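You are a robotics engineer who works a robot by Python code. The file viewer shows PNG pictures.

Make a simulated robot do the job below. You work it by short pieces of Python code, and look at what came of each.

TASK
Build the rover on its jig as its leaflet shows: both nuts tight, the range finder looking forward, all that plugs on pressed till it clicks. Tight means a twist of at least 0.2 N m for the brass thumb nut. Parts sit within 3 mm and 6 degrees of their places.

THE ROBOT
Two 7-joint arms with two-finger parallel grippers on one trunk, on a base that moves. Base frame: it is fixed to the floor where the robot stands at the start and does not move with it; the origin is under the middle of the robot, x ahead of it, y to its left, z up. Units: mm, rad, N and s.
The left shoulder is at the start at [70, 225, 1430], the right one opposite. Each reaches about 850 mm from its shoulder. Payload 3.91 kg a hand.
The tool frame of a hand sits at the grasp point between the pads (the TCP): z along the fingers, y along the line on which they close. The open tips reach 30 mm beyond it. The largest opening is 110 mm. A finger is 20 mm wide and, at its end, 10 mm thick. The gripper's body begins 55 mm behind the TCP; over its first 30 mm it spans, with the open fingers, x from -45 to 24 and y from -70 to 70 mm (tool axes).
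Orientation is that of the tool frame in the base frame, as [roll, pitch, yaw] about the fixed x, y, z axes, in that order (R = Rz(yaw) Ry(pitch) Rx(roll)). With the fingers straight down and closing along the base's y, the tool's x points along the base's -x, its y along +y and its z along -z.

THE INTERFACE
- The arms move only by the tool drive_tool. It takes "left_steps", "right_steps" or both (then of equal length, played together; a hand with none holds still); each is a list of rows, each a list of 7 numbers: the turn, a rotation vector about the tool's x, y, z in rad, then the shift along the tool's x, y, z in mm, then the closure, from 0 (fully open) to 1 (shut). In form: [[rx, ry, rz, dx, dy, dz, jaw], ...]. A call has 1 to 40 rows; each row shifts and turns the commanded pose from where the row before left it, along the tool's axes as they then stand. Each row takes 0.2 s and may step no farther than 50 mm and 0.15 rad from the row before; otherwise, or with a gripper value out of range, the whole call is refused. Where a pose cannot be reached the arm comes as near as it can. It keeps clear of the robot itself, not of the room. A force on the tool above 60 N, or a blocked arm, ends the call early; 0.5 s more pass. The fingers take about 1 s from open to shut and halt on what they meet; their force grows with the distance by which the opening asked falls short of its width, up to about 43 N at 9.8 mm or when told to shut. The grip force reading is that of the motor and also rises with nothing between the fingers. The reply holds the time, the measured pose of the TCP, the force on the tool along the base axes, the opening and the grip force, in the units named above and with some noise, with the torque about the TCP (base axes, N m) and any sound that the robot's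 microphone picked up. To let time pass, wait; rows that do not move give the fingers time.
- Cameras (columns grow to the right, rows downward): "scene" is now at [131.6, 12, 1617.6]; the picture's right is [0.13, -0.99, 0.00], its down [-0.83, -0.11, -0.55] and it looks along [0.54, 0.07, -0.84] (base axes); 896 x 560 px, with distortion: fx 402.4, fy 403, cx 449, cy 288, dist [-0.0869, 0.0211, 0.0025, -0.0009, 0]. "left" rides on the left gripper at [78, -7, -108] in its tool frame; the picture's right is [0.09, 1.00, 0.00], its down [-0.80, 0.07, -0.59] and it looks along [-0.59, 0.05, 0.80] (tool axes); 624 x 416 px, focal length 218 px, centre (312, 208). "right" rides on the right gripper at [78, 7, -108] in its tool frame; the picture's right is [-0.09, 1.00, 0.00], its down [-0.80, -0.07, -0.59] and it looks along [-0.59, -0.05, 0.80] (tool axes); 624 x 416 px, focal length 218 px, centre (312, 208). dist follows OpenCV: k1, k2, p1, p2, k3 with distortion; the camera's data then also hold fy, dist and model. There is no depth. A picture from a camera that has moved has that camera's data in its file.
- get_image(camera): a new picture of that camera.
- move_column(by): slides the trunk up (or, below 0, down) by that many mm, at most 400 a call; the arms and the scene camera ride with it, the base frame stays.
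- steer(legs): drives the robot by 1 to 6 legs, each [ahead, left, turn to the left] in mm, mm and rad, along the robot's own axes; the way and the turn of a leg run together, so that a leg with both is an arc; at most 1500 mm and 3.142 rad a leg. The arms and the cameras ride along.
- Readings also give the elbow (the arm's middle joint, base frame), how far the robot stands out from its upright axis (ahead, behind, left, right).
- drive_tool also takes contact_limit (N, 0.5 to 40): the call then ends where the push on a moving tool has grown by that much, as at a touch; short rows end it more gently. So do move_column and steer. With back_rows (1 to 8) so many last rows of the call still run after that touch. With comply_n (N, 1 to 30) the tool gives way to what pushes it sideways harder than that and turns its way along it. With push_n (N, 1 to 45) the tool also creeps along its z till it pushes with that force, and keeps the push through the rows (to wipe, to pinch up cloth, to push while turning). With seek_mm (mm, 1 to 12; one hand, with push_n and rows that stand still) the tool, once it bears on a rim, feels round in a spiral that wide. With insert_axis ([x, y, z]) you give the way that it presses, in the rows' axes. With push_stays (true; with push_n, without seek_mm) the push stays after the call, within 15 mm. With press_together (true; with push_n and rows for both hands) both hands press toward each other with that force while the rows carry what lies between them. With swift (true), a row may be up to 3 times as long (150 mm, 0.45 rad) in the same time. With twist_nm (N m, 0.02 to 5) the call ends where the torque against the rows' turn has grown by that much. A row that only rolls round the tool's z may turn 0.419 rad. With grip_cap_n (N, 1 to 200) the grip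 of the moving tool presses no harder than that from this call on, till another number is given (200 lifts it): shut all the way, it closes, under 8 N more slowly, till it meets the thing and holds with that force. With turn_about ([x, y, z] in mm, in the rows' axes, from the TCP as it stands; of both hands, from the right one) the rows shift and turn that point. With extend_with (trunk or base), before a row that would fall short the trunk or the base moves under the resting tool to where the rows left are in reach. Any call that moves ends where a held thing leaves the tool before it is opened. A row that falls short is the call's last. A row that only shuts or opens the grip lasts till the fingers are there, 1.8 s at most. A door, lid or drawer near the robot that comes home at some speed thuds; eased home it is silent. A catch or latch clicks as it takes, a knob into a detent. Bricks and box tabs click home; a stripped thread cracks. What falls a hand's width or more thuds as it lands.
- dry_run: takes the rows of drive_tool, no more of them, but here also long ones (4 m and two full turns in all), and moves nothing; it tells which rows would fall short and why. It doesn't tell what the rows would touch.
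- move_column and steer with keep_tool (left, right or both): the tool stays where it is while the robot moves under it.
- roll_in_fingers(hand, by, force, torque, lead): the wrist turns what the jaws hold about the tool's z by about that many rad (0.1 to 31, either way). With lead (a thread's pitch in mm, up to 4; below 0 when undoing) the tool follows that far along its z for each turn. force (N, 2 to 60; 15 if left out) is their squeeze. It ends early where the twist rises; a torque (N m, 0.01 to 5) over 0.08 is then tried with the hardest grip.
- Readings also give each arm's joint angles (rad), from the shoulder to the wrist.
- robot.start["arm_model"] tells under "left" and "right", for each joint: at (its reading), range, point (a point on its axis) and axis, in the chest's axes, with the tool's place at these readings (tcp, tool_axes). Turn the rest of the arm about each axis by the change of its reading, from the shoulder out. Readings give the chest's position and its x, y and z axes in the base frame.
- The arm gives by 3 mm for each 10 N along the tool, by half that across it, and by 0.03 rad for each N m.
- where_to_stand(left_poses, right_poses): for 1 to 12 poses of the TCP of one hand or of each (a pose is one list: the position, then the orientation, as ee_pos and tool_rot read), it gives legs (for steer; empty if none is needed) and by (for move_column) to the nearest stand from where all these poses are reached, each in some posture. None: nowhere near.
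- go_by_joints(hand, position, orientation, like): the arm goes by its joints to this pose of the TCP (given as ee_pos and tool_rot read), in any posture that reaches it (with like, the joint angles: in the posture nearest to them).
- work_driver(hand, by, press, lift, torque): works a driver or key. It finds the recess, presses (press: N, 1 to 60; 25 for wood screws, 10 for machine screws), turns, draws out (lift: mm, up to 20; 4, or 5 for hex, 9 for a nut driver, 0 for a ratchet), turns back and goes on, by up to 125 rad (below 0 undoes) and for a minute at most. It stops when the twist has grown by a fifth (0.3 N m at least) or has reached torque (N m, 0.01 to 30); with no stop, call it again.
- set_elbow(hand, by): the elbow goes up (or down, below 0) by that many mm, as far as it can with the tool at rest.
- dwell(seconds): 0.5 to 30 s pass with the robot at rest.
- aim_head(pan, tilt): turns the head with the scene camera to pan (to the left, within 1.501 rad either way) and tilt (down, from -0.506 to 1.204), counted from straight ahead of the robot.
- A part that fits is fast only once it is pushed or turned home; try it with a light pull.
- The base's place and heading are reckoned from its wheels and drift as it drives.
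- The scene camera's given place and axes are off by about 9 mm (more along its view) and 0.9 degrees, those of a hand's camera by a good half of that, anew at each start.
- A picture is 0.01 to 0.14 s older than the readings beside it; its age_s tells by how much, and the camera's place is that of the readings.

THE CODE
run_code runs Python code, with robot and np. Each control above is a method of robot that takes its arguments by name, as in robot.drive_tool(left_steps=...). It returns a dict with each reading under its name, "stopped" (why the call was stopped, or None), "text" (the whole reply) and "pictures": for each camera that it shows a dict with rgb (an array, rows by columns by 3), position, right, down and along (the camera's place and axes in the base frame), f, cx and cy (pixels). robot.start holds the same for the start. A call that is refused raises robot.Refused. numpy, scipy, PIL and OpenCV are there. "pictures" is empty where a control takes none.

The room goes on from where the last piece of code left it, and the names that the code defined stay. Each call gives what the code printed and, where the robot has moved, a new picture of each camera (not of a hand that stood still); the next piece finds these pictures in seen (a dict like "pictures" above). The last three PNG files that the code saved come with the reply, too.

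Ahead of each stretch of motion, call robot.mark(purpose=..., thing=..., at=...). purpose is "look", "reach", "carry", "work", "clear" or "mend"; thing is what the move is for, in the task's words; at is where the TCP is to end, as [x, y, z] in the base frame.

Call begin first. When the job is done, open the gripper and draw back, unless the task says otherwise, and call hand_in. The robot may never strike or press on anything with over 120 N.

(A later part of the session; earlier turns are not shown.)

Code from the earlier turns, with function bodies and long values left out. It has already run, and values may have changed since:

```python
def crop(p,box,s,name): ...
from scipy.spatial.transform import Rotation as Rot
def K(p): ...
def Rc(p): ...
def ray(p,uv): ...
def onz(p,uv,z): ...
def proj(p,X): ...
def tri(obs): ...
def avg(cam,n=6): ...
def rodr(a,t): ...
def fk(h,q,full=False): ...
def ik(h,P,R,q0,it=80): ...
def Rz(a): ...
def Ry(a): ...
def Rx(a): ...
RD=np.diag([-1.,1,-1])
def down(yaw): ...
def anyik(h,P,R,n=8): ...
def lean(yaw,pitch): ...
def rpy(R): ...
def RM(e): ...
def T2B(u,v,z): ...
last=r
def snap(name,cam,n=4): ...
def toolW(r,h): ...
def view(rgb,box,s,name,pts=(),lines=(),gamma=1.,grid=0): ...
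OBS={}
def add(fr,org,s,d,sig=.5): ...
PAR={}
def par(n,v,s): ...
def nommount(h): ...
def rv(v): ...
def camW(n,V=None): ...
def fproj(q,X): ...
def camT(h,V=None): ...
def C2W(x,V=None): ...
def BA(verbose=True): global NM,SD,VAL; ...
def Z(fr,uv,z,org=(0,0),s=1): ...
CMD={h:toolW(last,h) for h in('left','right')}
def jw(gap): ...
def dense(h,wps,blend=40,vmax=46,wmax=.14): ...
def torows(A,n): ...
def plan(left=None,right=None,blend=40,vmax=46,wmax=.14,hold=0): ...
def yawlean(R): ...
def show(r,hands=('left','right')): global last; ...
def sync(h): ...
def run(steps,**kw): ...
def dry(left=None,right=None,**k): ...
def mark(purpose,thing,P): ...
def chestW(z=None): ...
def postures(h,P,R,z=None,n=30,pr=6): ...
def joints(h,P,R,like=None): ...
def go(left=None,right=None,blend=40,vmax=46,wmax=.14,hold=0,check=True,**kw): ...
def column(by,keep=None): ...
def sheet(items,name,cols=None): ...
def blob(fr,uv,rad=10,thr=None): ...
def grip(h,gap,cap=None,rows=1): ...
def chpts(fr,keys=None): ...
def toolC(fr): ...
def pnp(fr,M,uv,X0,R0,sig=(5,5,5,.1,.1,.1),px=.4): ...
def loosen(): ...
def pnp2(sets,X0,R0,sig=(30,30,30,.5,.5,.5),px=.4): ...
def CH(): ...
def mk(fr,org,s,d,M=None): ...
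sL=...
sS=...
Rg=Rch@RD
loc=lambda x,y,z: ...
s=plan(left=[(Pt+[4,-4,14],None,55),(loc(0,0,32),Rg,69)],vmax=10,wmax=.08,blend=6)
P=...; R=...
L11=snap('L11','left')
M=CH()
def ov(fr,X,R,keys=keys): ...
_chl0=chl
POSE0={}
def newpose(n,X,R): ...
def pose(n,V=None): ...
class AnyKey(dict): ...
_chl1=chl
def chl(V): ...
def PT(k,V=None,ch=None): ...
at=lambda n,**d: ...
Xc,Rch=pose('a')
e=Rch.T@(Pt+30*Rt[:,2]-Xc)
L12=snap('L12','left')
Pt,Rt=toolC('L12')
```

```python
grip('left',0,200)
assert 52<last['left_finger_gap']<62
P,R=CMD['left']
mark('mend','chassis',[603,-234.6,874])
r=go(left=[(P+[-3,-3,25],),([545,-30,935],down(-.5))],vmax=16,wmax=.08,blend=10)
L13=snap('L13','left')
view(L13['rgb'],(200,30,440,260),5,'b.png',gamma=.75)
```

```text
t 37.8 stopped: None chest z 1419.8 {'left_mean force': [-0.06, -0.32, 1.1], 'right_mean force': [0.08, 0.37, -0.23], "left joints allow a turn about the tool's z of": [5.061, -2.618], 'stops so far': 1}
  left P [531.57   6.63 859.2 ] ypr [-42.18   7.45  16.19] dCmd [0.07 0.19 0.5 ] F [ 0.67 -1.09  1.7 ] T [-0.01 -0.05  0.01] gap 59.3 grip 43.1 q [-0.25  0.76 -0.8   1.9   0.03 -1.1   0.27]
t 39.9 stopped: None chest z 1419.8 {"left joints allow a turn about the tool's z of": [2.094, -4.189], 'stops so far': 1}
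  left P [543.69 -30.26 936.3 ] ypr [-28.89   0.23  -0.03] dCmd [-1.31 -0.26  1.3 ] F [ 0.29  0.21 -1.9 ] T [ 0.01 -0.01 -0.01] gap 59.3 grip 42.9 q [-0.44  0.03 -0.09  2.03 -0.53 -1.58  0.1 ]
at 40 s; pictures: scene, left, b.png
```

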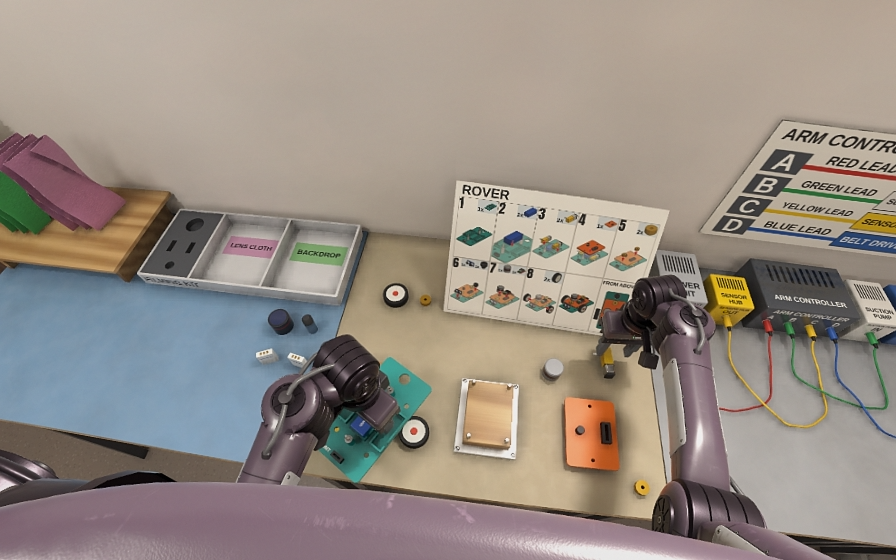

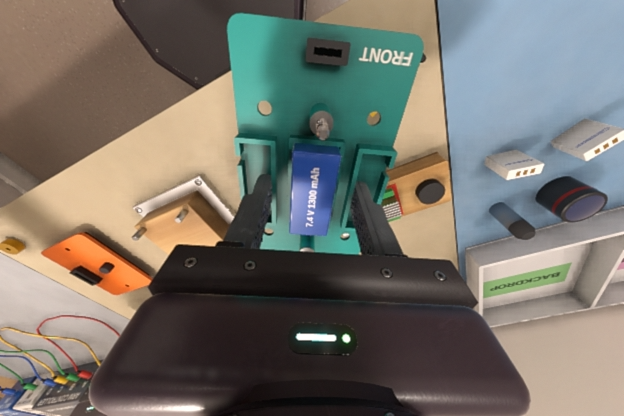

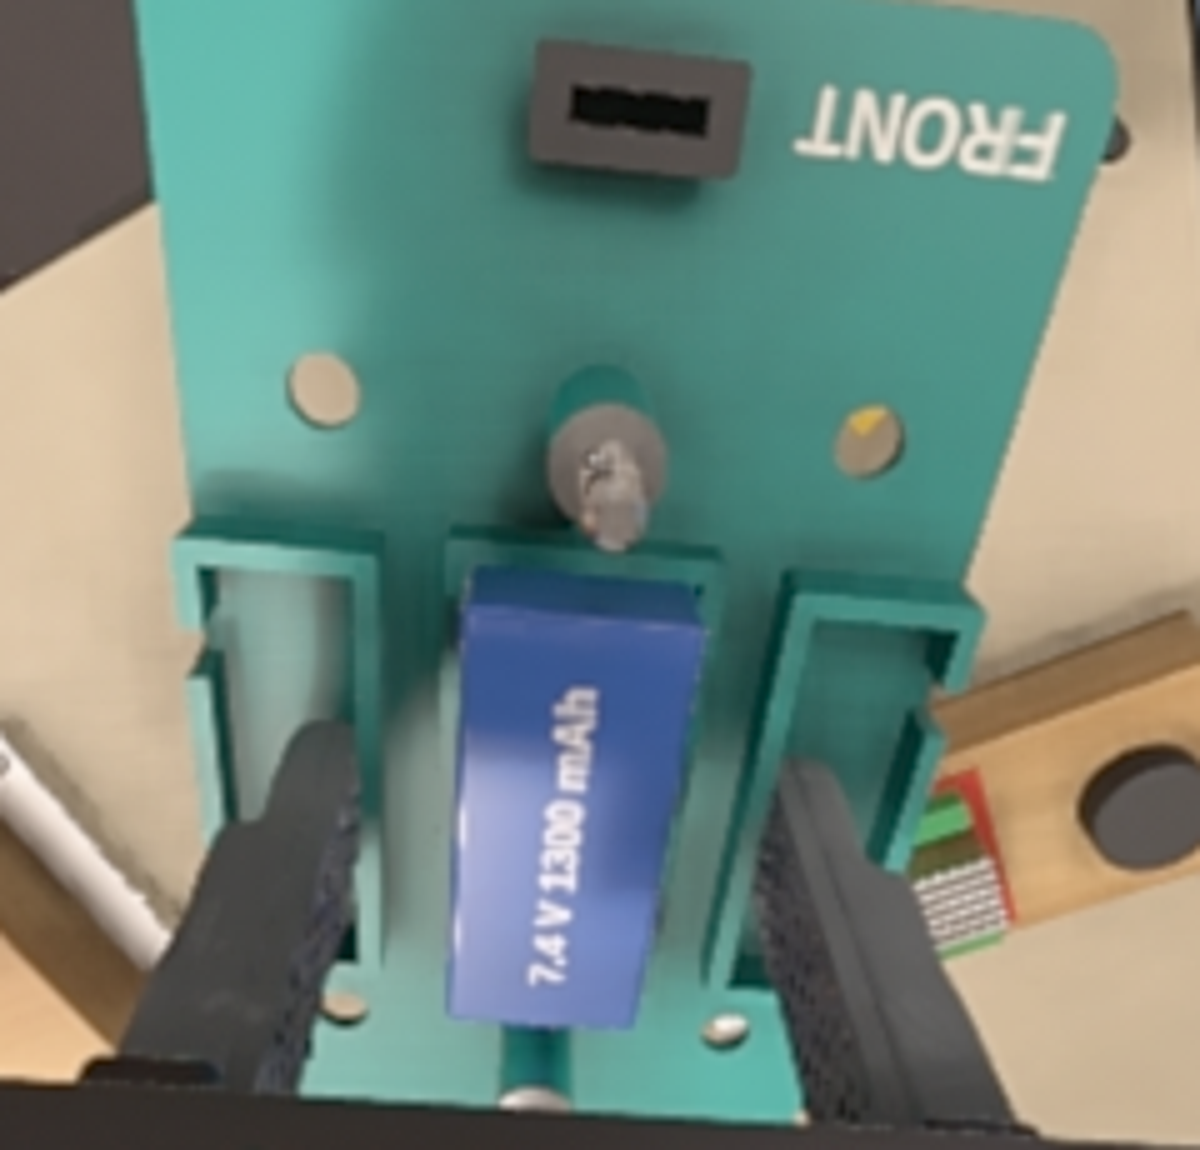

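```python
CH=lambda:chl(VAL)
held=dict(sock=(640,111),hFR=(324,389),hFL=(869,441),hRL=(725,1031),hRR=(344,1006),shF=(608,461),tipF=(614,518),rFo=(188,552),rFi=(366,567),rRi=(370,970),lFi=(800,606),lFo=(969,620),lRi=(713,992),bFR=(459,553),bFL=(712,574))
Pt,Rt=toolC('L13')
X,R=pnp2([mk('L13',(200,30),5,held)],Pt+33*Rt[:,2],Rt@RD)
GX,GR=Rt.T@(X-Pt),Rt.T@R;print(GX,yawlean(GR.T))
def toolfor(Xo,Ro,GX,GR):
    R=Ro@GR.T;return np.array(Xo)-R@GX,R
Pj,Rj=toolfor(C2W([0,0,0]),Rz(VAL['cyaw']),GX,GR);print(Pj,yawlean(Rj))
CMD['left']=(Pt,Rt)
r=go(left=[(Pj+[0,0,55],Rj),(Pj+[0,0,21],Rj)],vmax=26,wmax=.1,blend=24)
L14=snap('L14','left',6)
def circ(c,r,R=np.eye(3),n=33,a0=0,a1=2*np.pi):
    t=np.linspace(a0,a1,n);return np.c_[r*np.cos(t),r*np.sin(t),0*t]@R.T+c
def holesheet(fr):
    its=[]
    for k in('FR','FL','RR','RL'):
        c=(np.array(held['h'+k])/5+[200,30]).astype(int)
        its.append((fr,(c[0]-14,c[1]-12,c[0]+14,c[1]+12),20,dict(gamma=.7,lines=[fproj(camW(fr),circ(PT('p'+k),3))])))
    sheet(its,'a.png',2)
holesheet('L14')
Pt,Rt=toolC('L14');print(Pt+Rt@GX-C2W([0,0,0]),np.degrees(Rot.from_matrix(Rz(-VAL['cyaw'])@Rt@GR).as_euler('ZYX')))
```

```text
pnp [543.7  -28.19 899.79] [-28.94  -0.65   0.  ] res [-0.4  0.1 -0.5  0.4  0.3  0.6 -0.1  0.2 -0.2  0.3 -0.2  1.   0.1 -0.1 -0.1 -0.5  0.1 -0.3  0.4 -0.2  0.3 -0.5  0.  -0.4 -0.3 -0.1  0.  -0.6  0.7 -0.2] sd [0.12 0.09 0.24 0.   0.   0.  ] []
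[ 1.19  0.23 34.54] [ 0.05 -0.4  -0.1 ]
[ 604.44 -234.78  875.08] [ 0.83 -0.4  -0.1 ]
t 42.6 stopped: None chest z 1420.5 {"left joints allow a turn about the tool's z of": [6.283, -1.745], 'stops so far': 1}
  left P [ 603.48 -235.87  896.3 ] ypr [ 0.92 -0.29  0.03] dCmd [-0.97 -1.06  0.22] F [ 0.91 -0.12 -2.1 ] T [0.02 0.02 0.  ] gap 59.3 grip 43.2 q [ 0.05 -0.04 -0.72  1.46 -0.1  -1.53  0.83]
[ 1.5  -0.56 21.43] [ 0.07 -0.17  0.27]
at 43 s; pictures: scene, left, a.png
```

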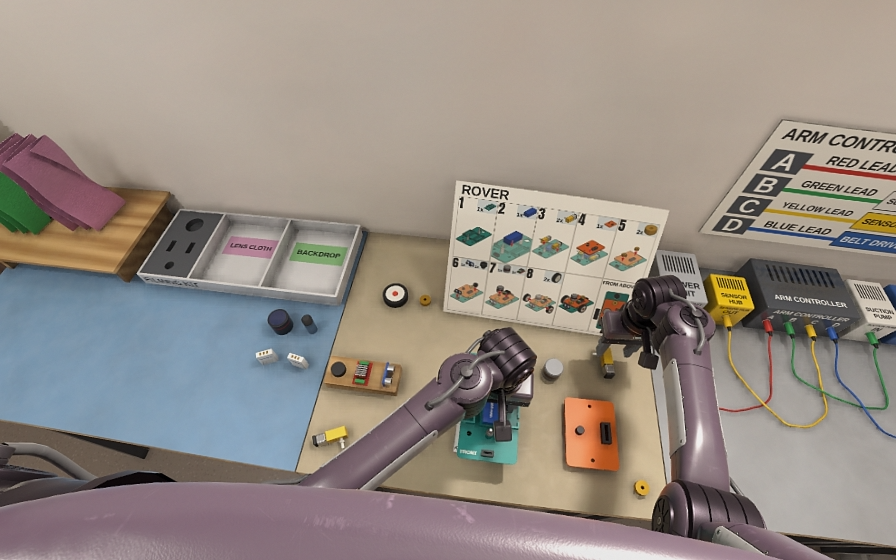

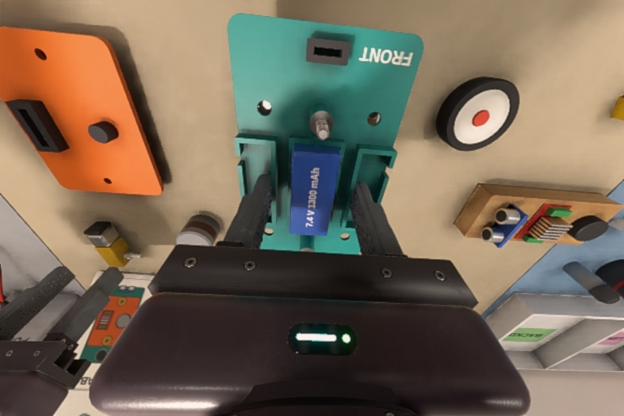

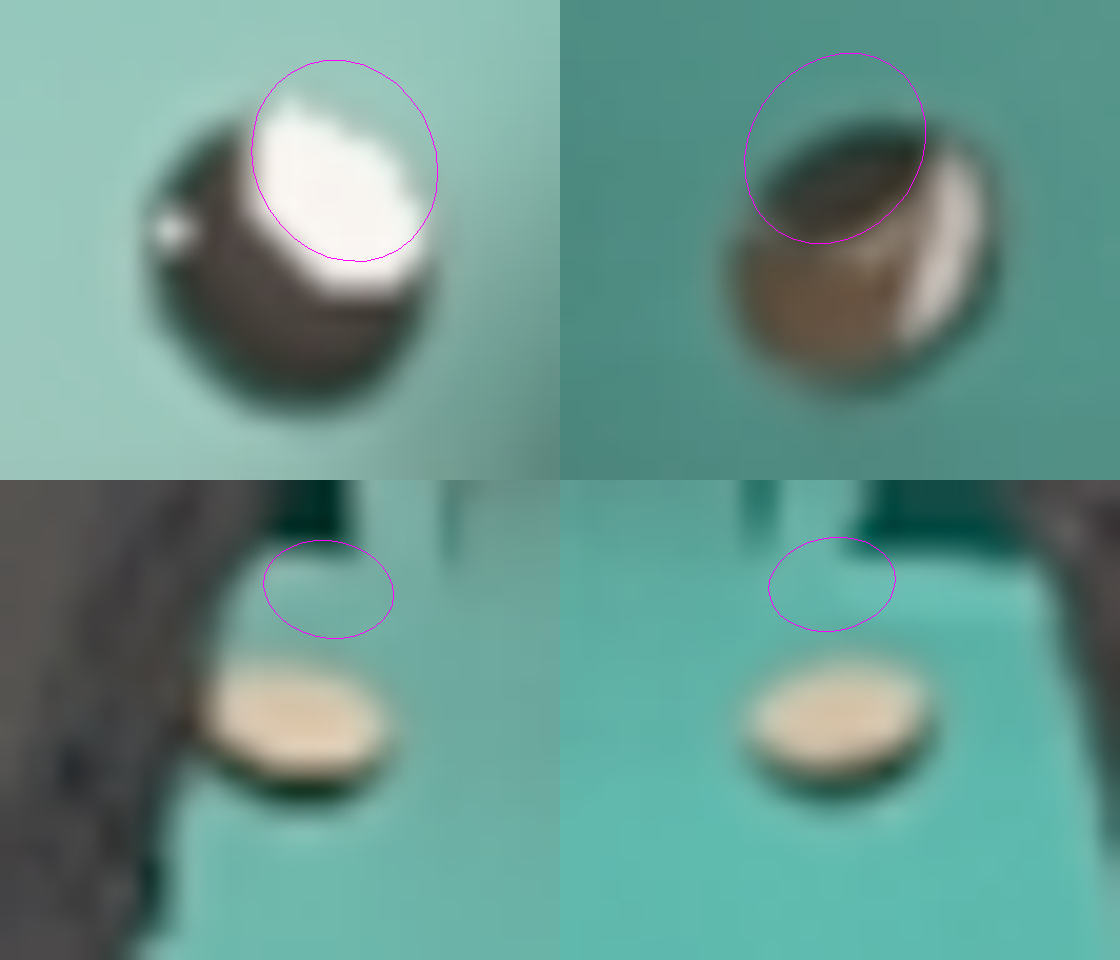

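```python
pp=fproj(camW('L14'),[PT('pFR'),PT('pFL')])
add('L14',(0,0),1,dict(pFR=pp[0]+[-.1,.9],pFL=pp[1]+[0,-.1],dkF=blob('L14',(40,53),12),dkR=blob('L14',(108,181),7),wheel1=blob('L14',(481,117),14)+[.3,.3]))
loosen();BA(False)
Pt,Rt=toolC('L14');X,R=pnp2([mk('L14',(200,30),5,held)],Pt+33*Rt[:,2],Rt@RD)
e=X-C2W([0,0,0]);ey=Rot.from_matrix(R).as_euler('ZYX')[0]-VAL['cyaw'];print(e,np.degrees(ey))
assert np.abs(e[:2]).max()<2.5
P,Rc_=CMD['left'];R1=Rz(-ey)@Rc_
r=go(left=[(P-[e[0],e[1],1.5],R1),(P-e-[0,0,1.5],R1)],vmax=2,blend=0,contact_limit=4)
L15=snap('L15','left')
view(L15['rgb'],(200,30,440,260),5,'b.png',gamma=.75,pts=chpts('L15'))
```

```text
rms px 0.29 [('R0', 'sock', [0.4, 1.2])]
pnp [ 604.19 -235.42  862.39] [ 0.79 -0.17  0.22] res [-0.4  0.2 -0.5  0.4  0.3  0.7 -0.1  0.2 -0.2  0.3 -0.2  1.   0.1 -0.1 -0.1 -0.5  0.1 -0.3  0.4 -0.2  0.3 -0.5  0.  -0.4 -0.3 -0.1  0.  -0.6  0.7 -0.2] sd [0.11 0.09 0.24 0.   0.   0.  ] []
[ 1.23 -0.73 21.91] -0.010892874541355855
t 45.8 stopped: stopped in row 13 (left hand): the force on the tool changed by as much as was asked; the commanded pose now lies on the row's line, as far along as the tool got chest z 1420.5 {"left joints allow a turn about the tool's z of": [6.283, -1.396], 'stops so far': 1, 'stopped in row 13 (left hand)': "the force on the tool changed by as much as was asked; the commanded pose now lies on the row's line, as far along as the tool got"}
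  left P [ 602.7  -235.37  878.2 ] ypr [ 0.86 -0.29  0.03] dCmd [-0.52 -1.3   5.53] F [ 1.08  0.35 -2.4 ] T [ 0.05 -0.07 -0.03] gap 59.3 grip 43.2 q [ 0.06 -0.04 -0.73  1.41 -0.1  -1.48  0.83]
at 46 s; pictures: scene, left, b.png
```

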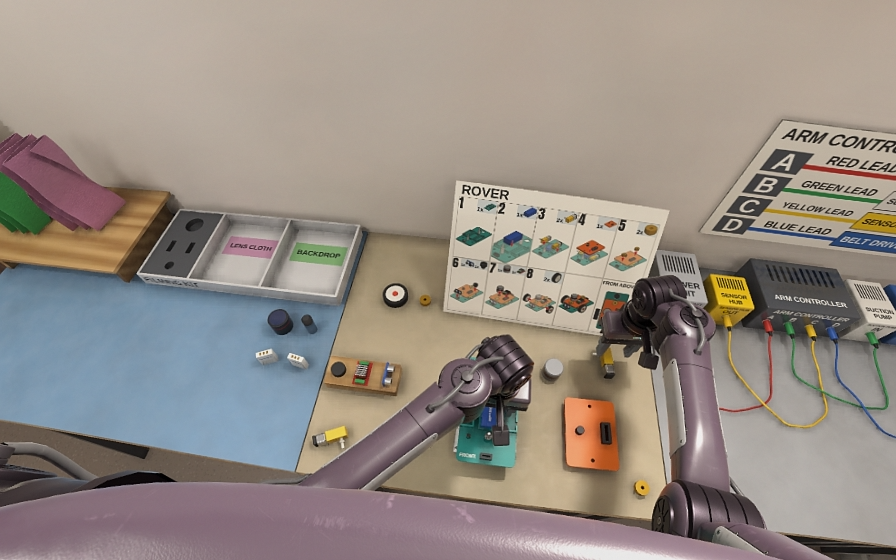

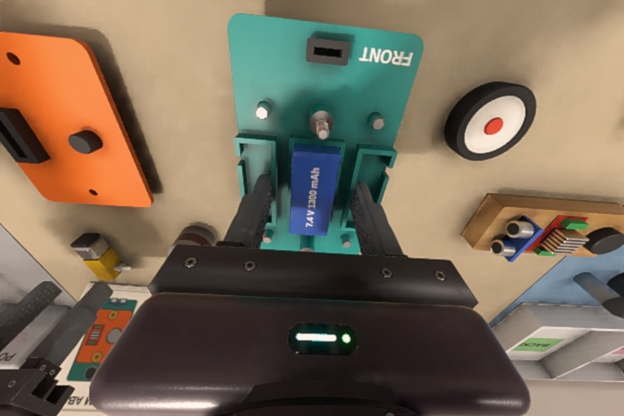

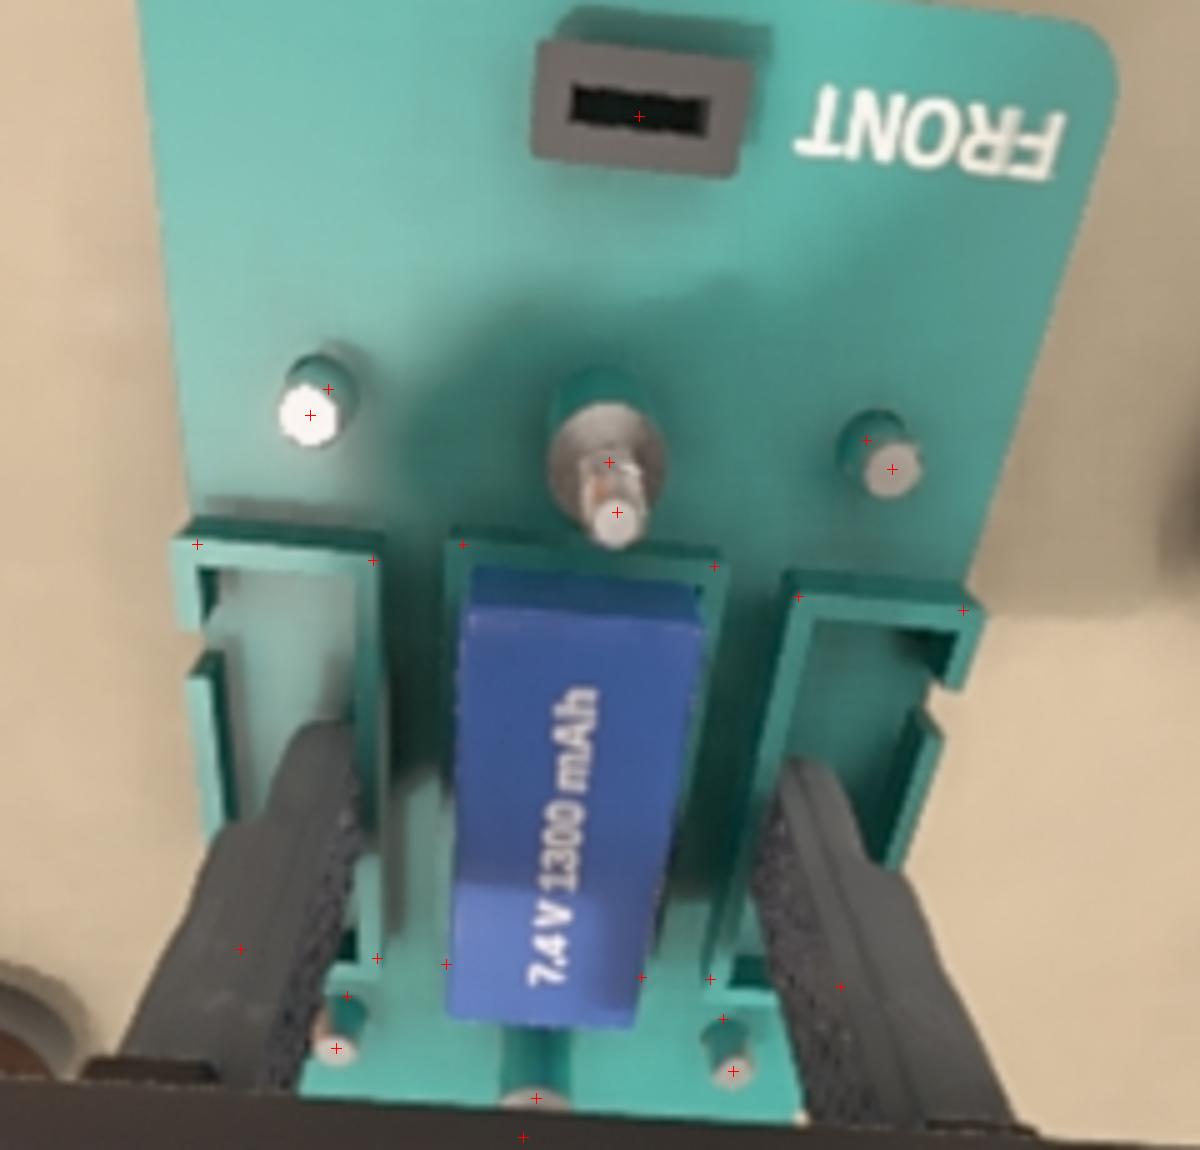

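```python
P,Rc_=CMD['left']
r=go(left=[(P+[.2,0,-5.5],)],vmax=1.5,contact_limit=9,hold=2)
L16=snap('L16','left')
view(L16['rgb'],(200,30,440,260),5,'b.png',gamma=.75,pts=chpts('L16'))
S16=snap('S16','scene');view(S16['rgb'],(300,345,440,460),9,'a.png')
```

```text
t 48.0 stopped: stopped in row 7 (left hand): the force on the tool changed by as much as was asked; the commanded pose now lies on the row's line, as far along as the tool got chest z 1420.5 {'left_mean force': [1.59, 2.91, 4.23], 'right_mean force': [-0.27, -0.13, 0.01], "left joints allow a turn about the tool's z of": [6.283, -1.396], 'stops so far': 1, 'stopped in row 7 (left hand)': "the force on the tool changed by as much as was asked; the commanded pose now lies on the row's line, as far along as the tool got"}
  left P [ 603.13 -234.78  874.3 ] ypr [ 0.75 -0.46 -0.03] dCmd [0.23 0.59 1.6 ] F [ 0.29  0.21 -0.5 ] T [-0.04 -0.11  0.02] gap 59.3 grip 42.6 q [ 0.06 -0.04 -0.72  1.4  -0.1  -1.47  0.83]
at 48 s; pictures: scene, left, b.png, a.png
```

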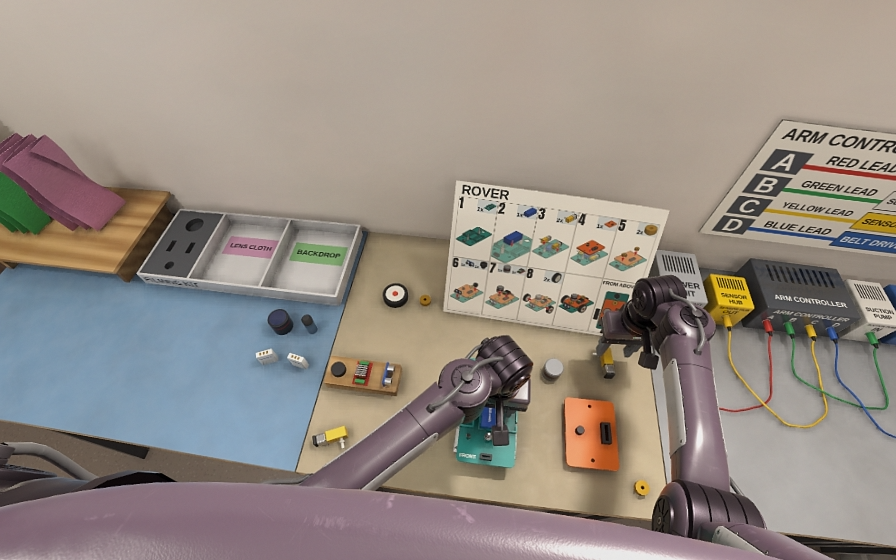

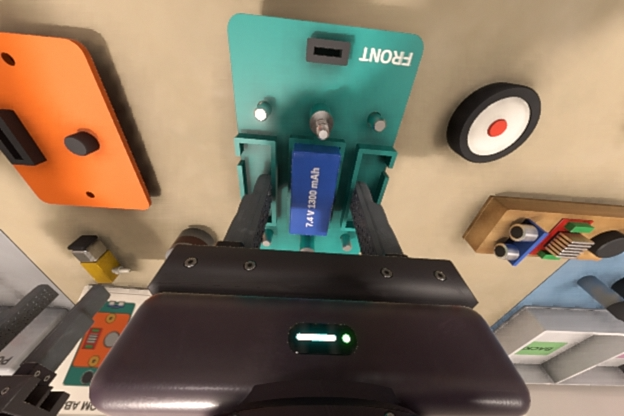

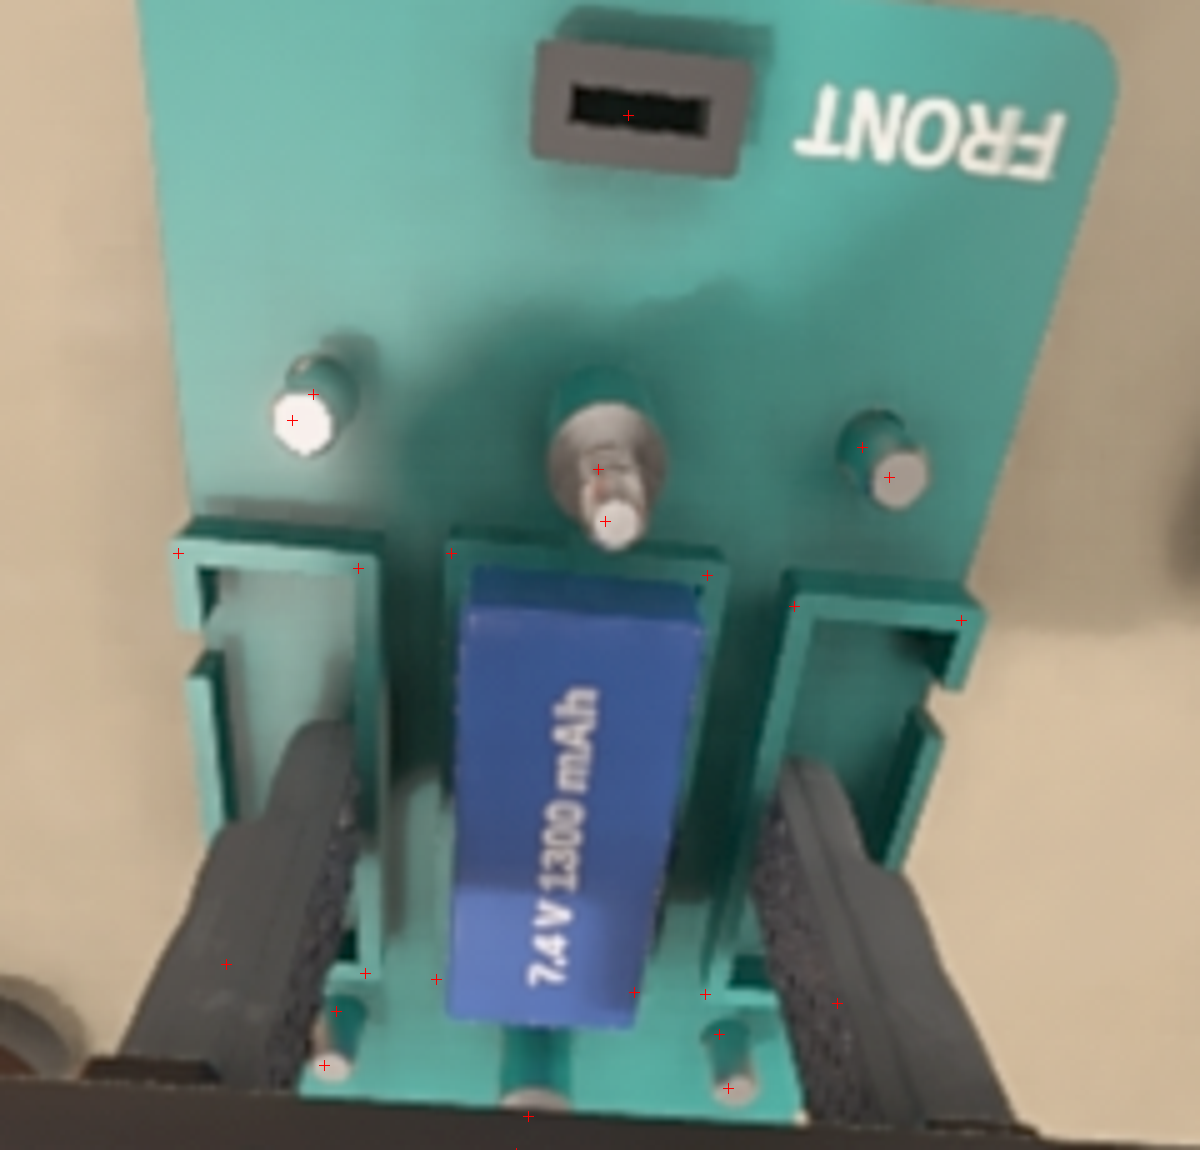

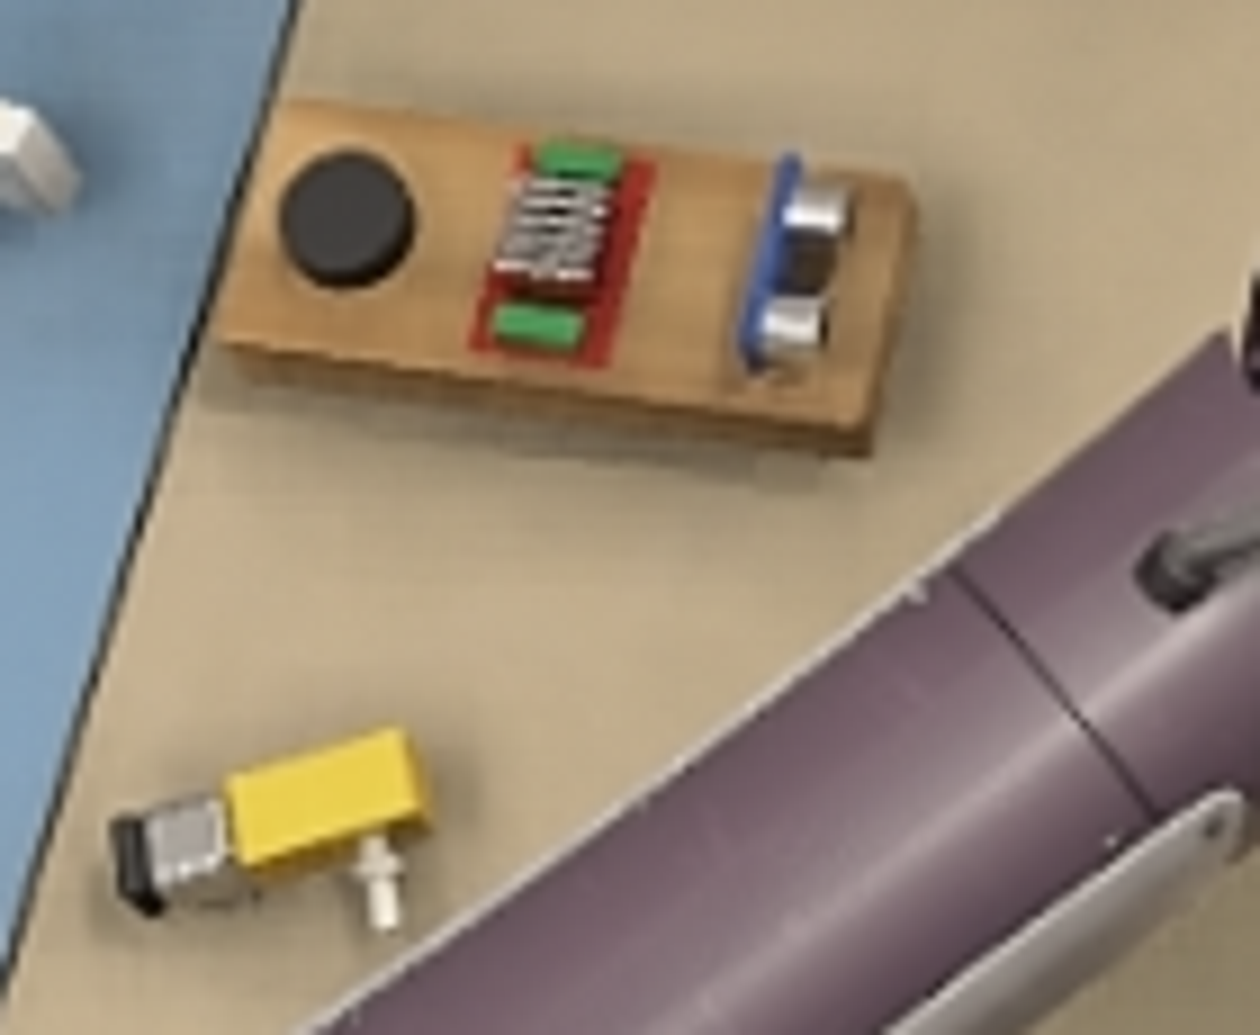

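```python
add('L16',(200,30),5,dict(held,pFR=(303,422),pFL=(901,479),pRR=(331,1066),pRL=(736,1089)),.4)
for k in('hFR','hFL','hRL','hRR'): del OBS[('L16',k)]
P,Rc_=CMD['left']
mark('clear','chassis',P+[0,0,55])
grip('left',67)
r=go(left=[(P+[0,0,55],)],vmax=20)
L17=snap('L17','left')
view(L17['rgb'],(200,30,440,260),5,'b.png',gamma=.75,pts=chpts('L17'))
m1=[Z('S16',uv,819,(300,345),9) for uv in[(224,776),(403,727),(417,793),(237,843)]]
f1=(m1[1]+m1[2])/2;r1=(m1[0]+m1[3])/2;y1=np.arctan2(*(f1-r1)[1::-1]);g1=f1-27*Rz(y1)[:,0];print(m1,g1,np.degrees(y1))
```

```text
t 49.4 stopped: None chest z 1420.5 {'left_mean force': [0.08, 0.37, -0.33], 'right_mean force': [0.14, -0.05, 0.02], "left joints allow a turn about the tool's z of": [6.283, -1.396], 'stops so far': 1}
  left P [ 604.12 -234.39  875.8 ] ypr [ 0.75 -0.57 -0.03] dCmd [0.99 0.39 1.5 ] F [ 0.61  0.21 -0.1 ] T [ 0.01 -0.03  0.01] gap 67.3 grip 0.0 q [ 0.06 -0.04 -0.72  1.4  -0.1  -1.48  0.82]
t 50.3 stopped: None chest z 1420.5 {"left joints allow a turn about the tool's z of": [2.094, -2.793], 'stops so far': 1}
  left P [ 603.29 -234.63  931.2 ] ypr [ 0.75 -0.57 -0.03] dCmd [0.16 0.15 1.9 ] F [-1.07  0.28  0.8 ] T [ 0.03 -0.01 -0.03] gap 67.3 grip 0.1 q [ 0.04 -0.04 -0.71  1.57 -0.1  -1.63  0.81]
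[array([525.62,  72.52, 819.  ]), array([541.62,  37.24, 819.  ]), array([528.57,  30.55, 819.  ]), array([512.55,  65.69, 819.  ])] [523.92  58.47 819.  ] -65.55147135183257
at 50 s; pictures: scene, left, b.png
```

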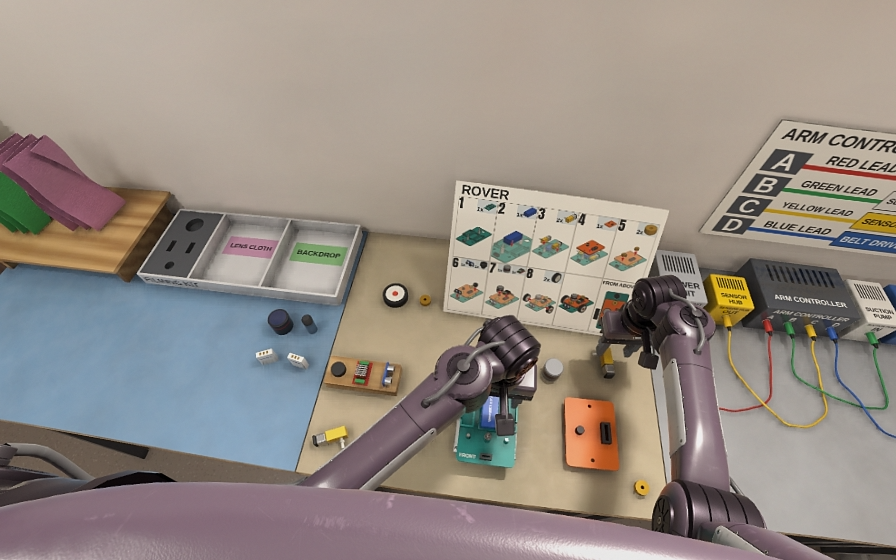

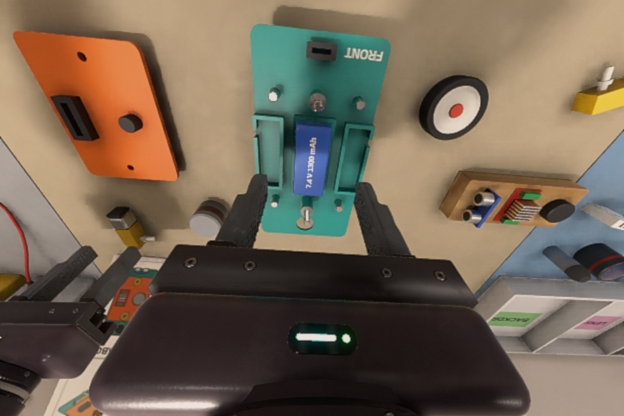

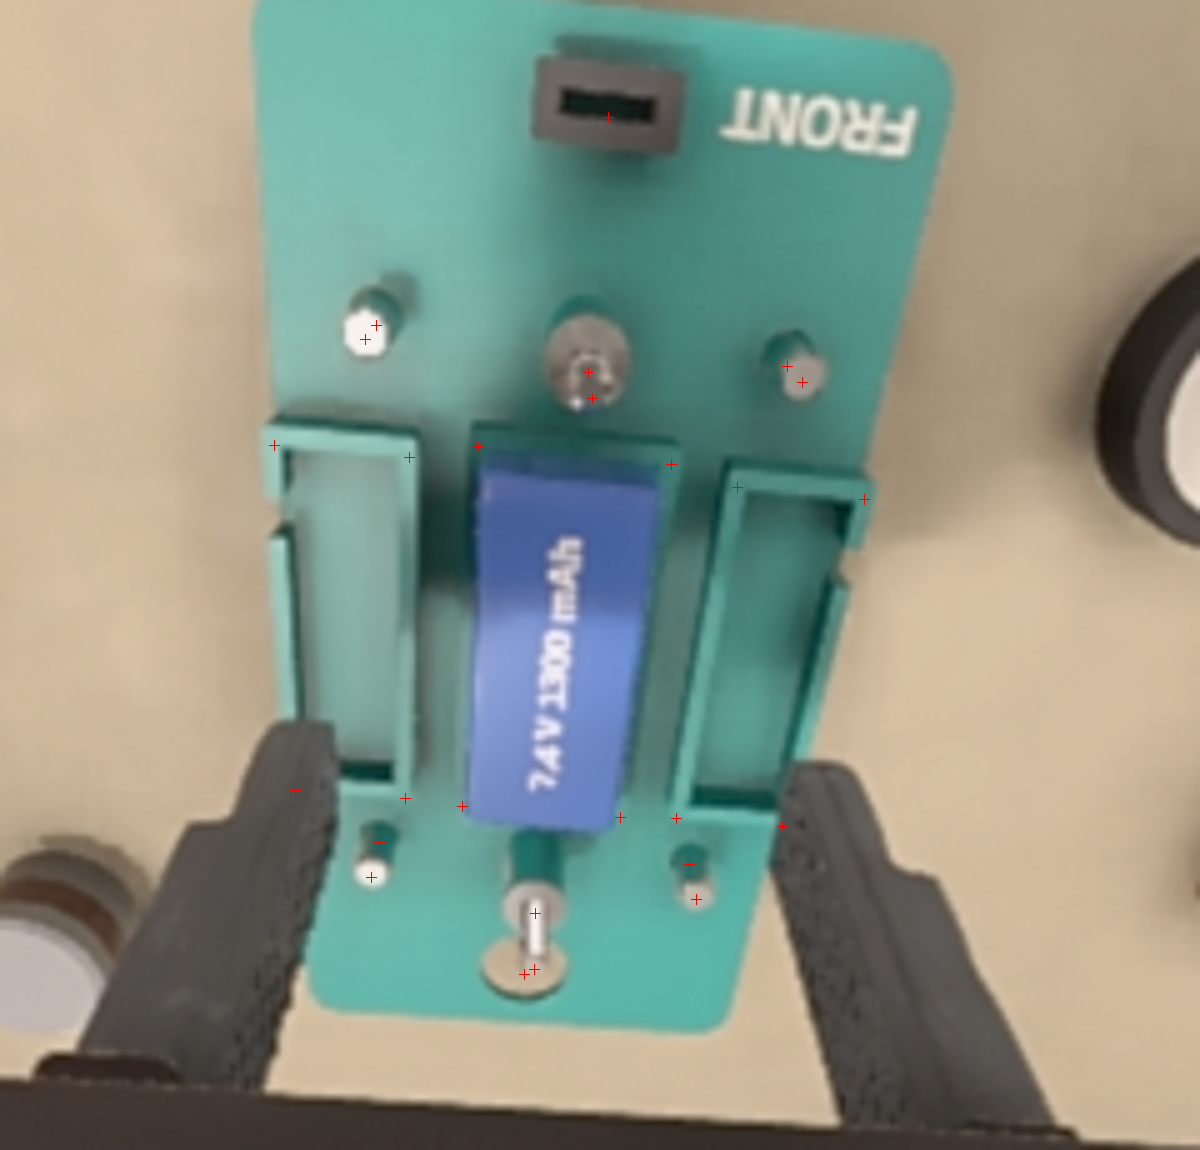

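```python
add('L17',(200,30),5,dict(sock=(608,105),pFR=(365,332),pFL=(804,374),pRR=(372,872),pRL=(697,893),shF=(587,360),shR=(535,907),hole=(524,967),rFo=(274,437),rFi=(408,449),rRi=(404,790),lFi=(736,481),lFo=(861,492),lRi=(677,812)),.4)
add('L17',(0,0),1,dict(dkF=blob('L17',(82,56),10),dkR=blob('L17',(130,167),7),wheel1=blob('L17',(456,111),14)+[.3,.3]))
add('R9',(165,70),7,dict(m2a=(983,607),m2b=(1148,596),m2c=(1157,864),m2d=(1024,873)),.4)
loosen();BA(False)
print([PT('m2'+k) for k in'abcd'])
mark('reach','motors',[g1[0],g1[1],841])
CMD['left']=toolC('L17')
r=go(left=[([g1[0]+25,g1[1]-90,925],down(y1*.75),46),([g1[0],g1[1],872],down(y1),44)],blend=30)
L18=snap('L18','left')
sheet([('L18',(265,90,375,220),6,dict(gamma=.8)),('L14',(70,205,160,290),8,dict(gamma=.8))],'a.png')
```

```text
rms px 0.3 [('R0', 'sock', [0.4, 1.2])]
[array([ 746.21, -491.87,  817.27]), array([ 744.7 , -472.39,  818.28]), array([ 782.67, -469.75,  817.88]), array([ 782.5 , -488.13,  819.44])]
t 53.9 stopped: None chest z 1419.7 {"left joints allow a turn about the tool's z of": [3.84, -2.793], 'stops so far': 1}
  left P [523.15  60.57 871.3 ] ypr [-65.44   0.23  -0.03] dCmd [-0.77  2.09 -0.69] F [-1.06 -0.58  0.  ] T [0.01 0.01 0.01] gap 43.3 grip 0.1 q [-0.46  0.12  0.16  1.85 -0.84 -1.32 -0.41]
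at 54 s; pictures: scene, left, a.png
```

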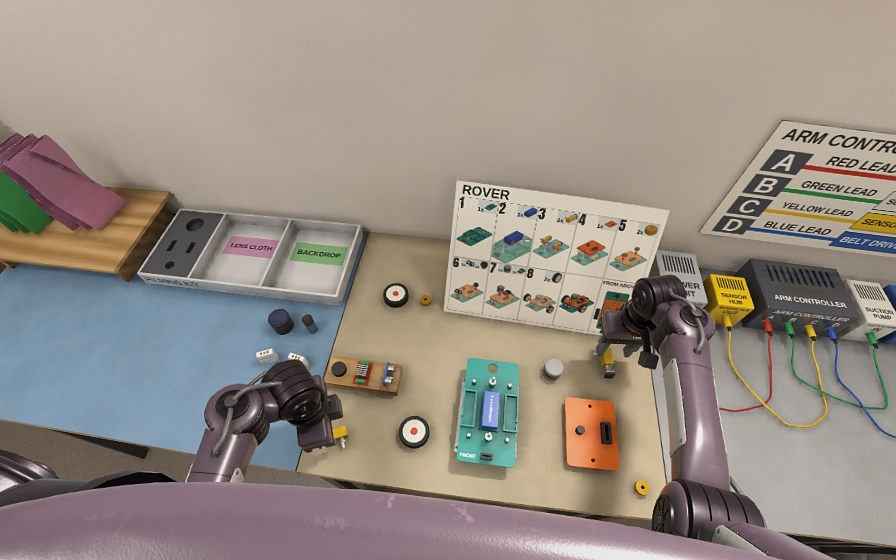

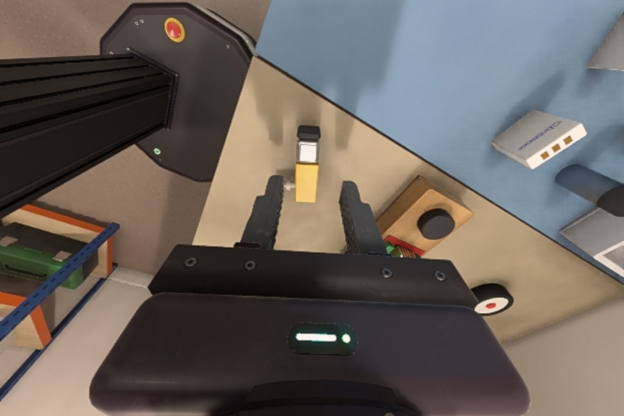

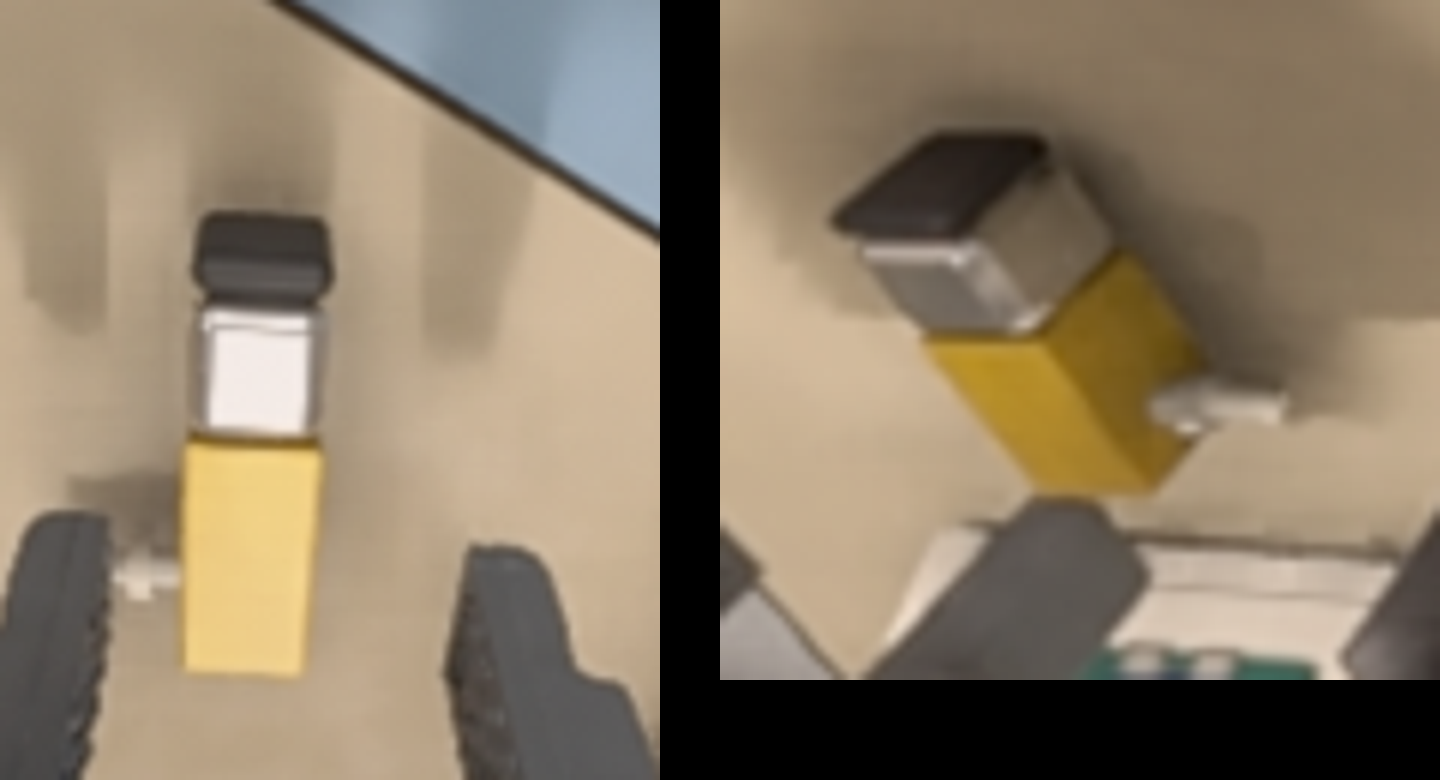

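```python
add('L14',(70-90,205),8,dict(m2a=(922,339),m2b=(1043,341),m2c=(1152,495),m2bb=(1124,250),m2tip=(1282,406)),.4)
add('R2',(275,0),4,dict(m2tip=(248,303)));add('R3',(240,0),3.6,dict(m2tip=(397,567)));add('S3',(380,320),5,dict(m2tip=(1182,15)))
add('L18',(265,90),6,dict(m1a=(184,443),m1b=(323,451),m1c=(303,677),m1d=(185,671)),.4)
add('S16',(300,345),9,dict(m1b=(224,776),m1c=(403,727),caster=(344,215)))
add('L18',(0,0),1,dict(wheel2=blob('L18',(491,306),8)+[.2,.5]))
sheet([('L18',(400,190,470,260),8,dict(gamma=.6,pts=chpts('L18',['caster']))),('L17',(520,180,590,250),8,dict(gamma=.6,pts=chpts('L17',['caster'])))],'a.png')
PAR['gz'][2]=2.5;PAR['gx'][2]=.7
loosen();BA()
```

```text
rms px 0.29 [('R0', 'sock', [0.4, 1.2])]
cu=601.9(0.7) cv=-234.7(0.3) cz=840.8(1.3) shx=52.3(0.2) shz=22.6(0.4) tipz=40.6(0.4) pFx=-51.9(0.2) pRx=52.3(0.3) py=35.1(0.1) pz=13.8(0.4) sockx=-84.1(0.3) sockz=9.5(0.6) holex=88.2(0.5) bF=-36.0(0.3) bR=36.7(0.4) by=16.7(0.1) bz=7.4(0.5) mF=-33.6(0.2) mR=34.6(0.3) mi=28.5(0.1) mo=51.1(0.1) mz=9.2(0.4) cyaw=0.0133(0.0014) gw=9.1(0.1) gz=29.3(1.2) gx=0.6(0.6) sx=23.2(1.5) sz=-62.4(1.6) sy1=24.9(0.6) sy2=45.3(1.0) scene_t0=-0.6(2.0) scene_r0=0.0033(0.0027) scene_t1=-0.8(2.3) scene_r1=0.0055(0.0024) scene_t2=1.3(1.5) scene_r2=-0.0066(0.0017) left_t0=-1.4(0.3) left_r0=-0.0026(0.0018) left_t1=-6.2(0.9) left_r1=0.0061(0.0013) left_t2=-9.8(1.0) left_r2=0.0024(0.0010) right_t0=-5.5(0.2) right_r0=-0.0014(0.0023) right_t1=-3.6(0.9) right_r1=-0.0019(0.0014) right_t2=-6.0(1.0) right_r2=0.0051(0.0012) st0x=2.8(1.1) st0y=-3.8(1.5) st0a=0.0066(0.0021) @ax0=-1.2(0.8) @aa0=-0.0048(0.0039) @ax1=-0.2(0.6) @aa1=-0.0070(0.0040) @ax2=0.2(1.4) @aa2=-0.0018(0.0025)
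nut2 [ 506.51 -530.93  812.78] [0.94 1.83 2.44]
dkF [ 542.89 -438.92  815.51] [0.76 1.14 1.84]
dkR [ 646.58 -436.62  816.02] [0.73 0.48 1.32]
dkPeg [ 592.89 -413.27  828.26] [0.97 0.99 1.68]
lidar [ 715.74 -361.31  828.51] [0.75 0.45 1.31]
wheel1 [551.54 -95.63 816.02] [0.69 0.6  1.38]
caster [647.02  77.61 833.57] [0.7  0.55 1.36]
nut1 [850.19 -67.32 811.65] [0.77 0.55 1.38]
wheel2 [852.73   4.13 818.17] [0.82 0.5  1.49]
BNRb [924.16  20.65 799.  ] [1.52 0.54 2.28]
BNLb [928.11  49.25 799.12] [1.61 0.55 2.35]
BNR [924.04  20.07 818.35] [1.43 0.54 1.99]
BNL [927.81  49.36 818.86] [1.49 0.53 2.01]
BFR [990.06  10.96 818.64] [1.72 0.6  1.81]
BFL [994.14  40.05 818.56] [1.76 0.58 1.82]
m2a [ 745.6  -491.83  817.72] [0.89 0.55 1.37]
m2b [ 743.96 -472.43  818.72] [0.87 0.51 1.35]
m2c [ 781.26 -469.92  818.97] [1.   0.53 1.39]
m2d [ 781.72 -488.13  819.91] [1.08 0.59 1.5 ]
g1 [ 823.66 -443.2   809.01] [1.15 0.79 1.53]
g2 [ 825.26 -362.49  809.81] [1.05 0.61 1.44]
g3 [ 828.29 -281.57  809.78] [0.99 0.73 1.47]
g4 [ 830.65 -201.35  809.88] [0.97 0.83 1.49]
lfR [ 816.83 -532.29  802.38] [1.25 1.02 1.6 ]
lfL [ 830.75 -112.17  803.6 ] [1.03 0.97 1.71]
m2bb [ 715.35 -445.07  825.21] [117.55 118.67 110.  ]
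m2tip [ 767.71 -450.98  809.26] [1.01 0.56 1.43]
m1a [506.09  66.02 824.95] [ 30.38  81.18 180.24]
m1b [523.94  72.09 820.03] [0.92 0.92 2.53]
m1c [540.97  37.4  818.76] [0.94 1.01 2.19]
m1d [522.94  33.5  824.98] [ 44.82 106.89 163.  ]
at 54 s; pictures: a.png
```

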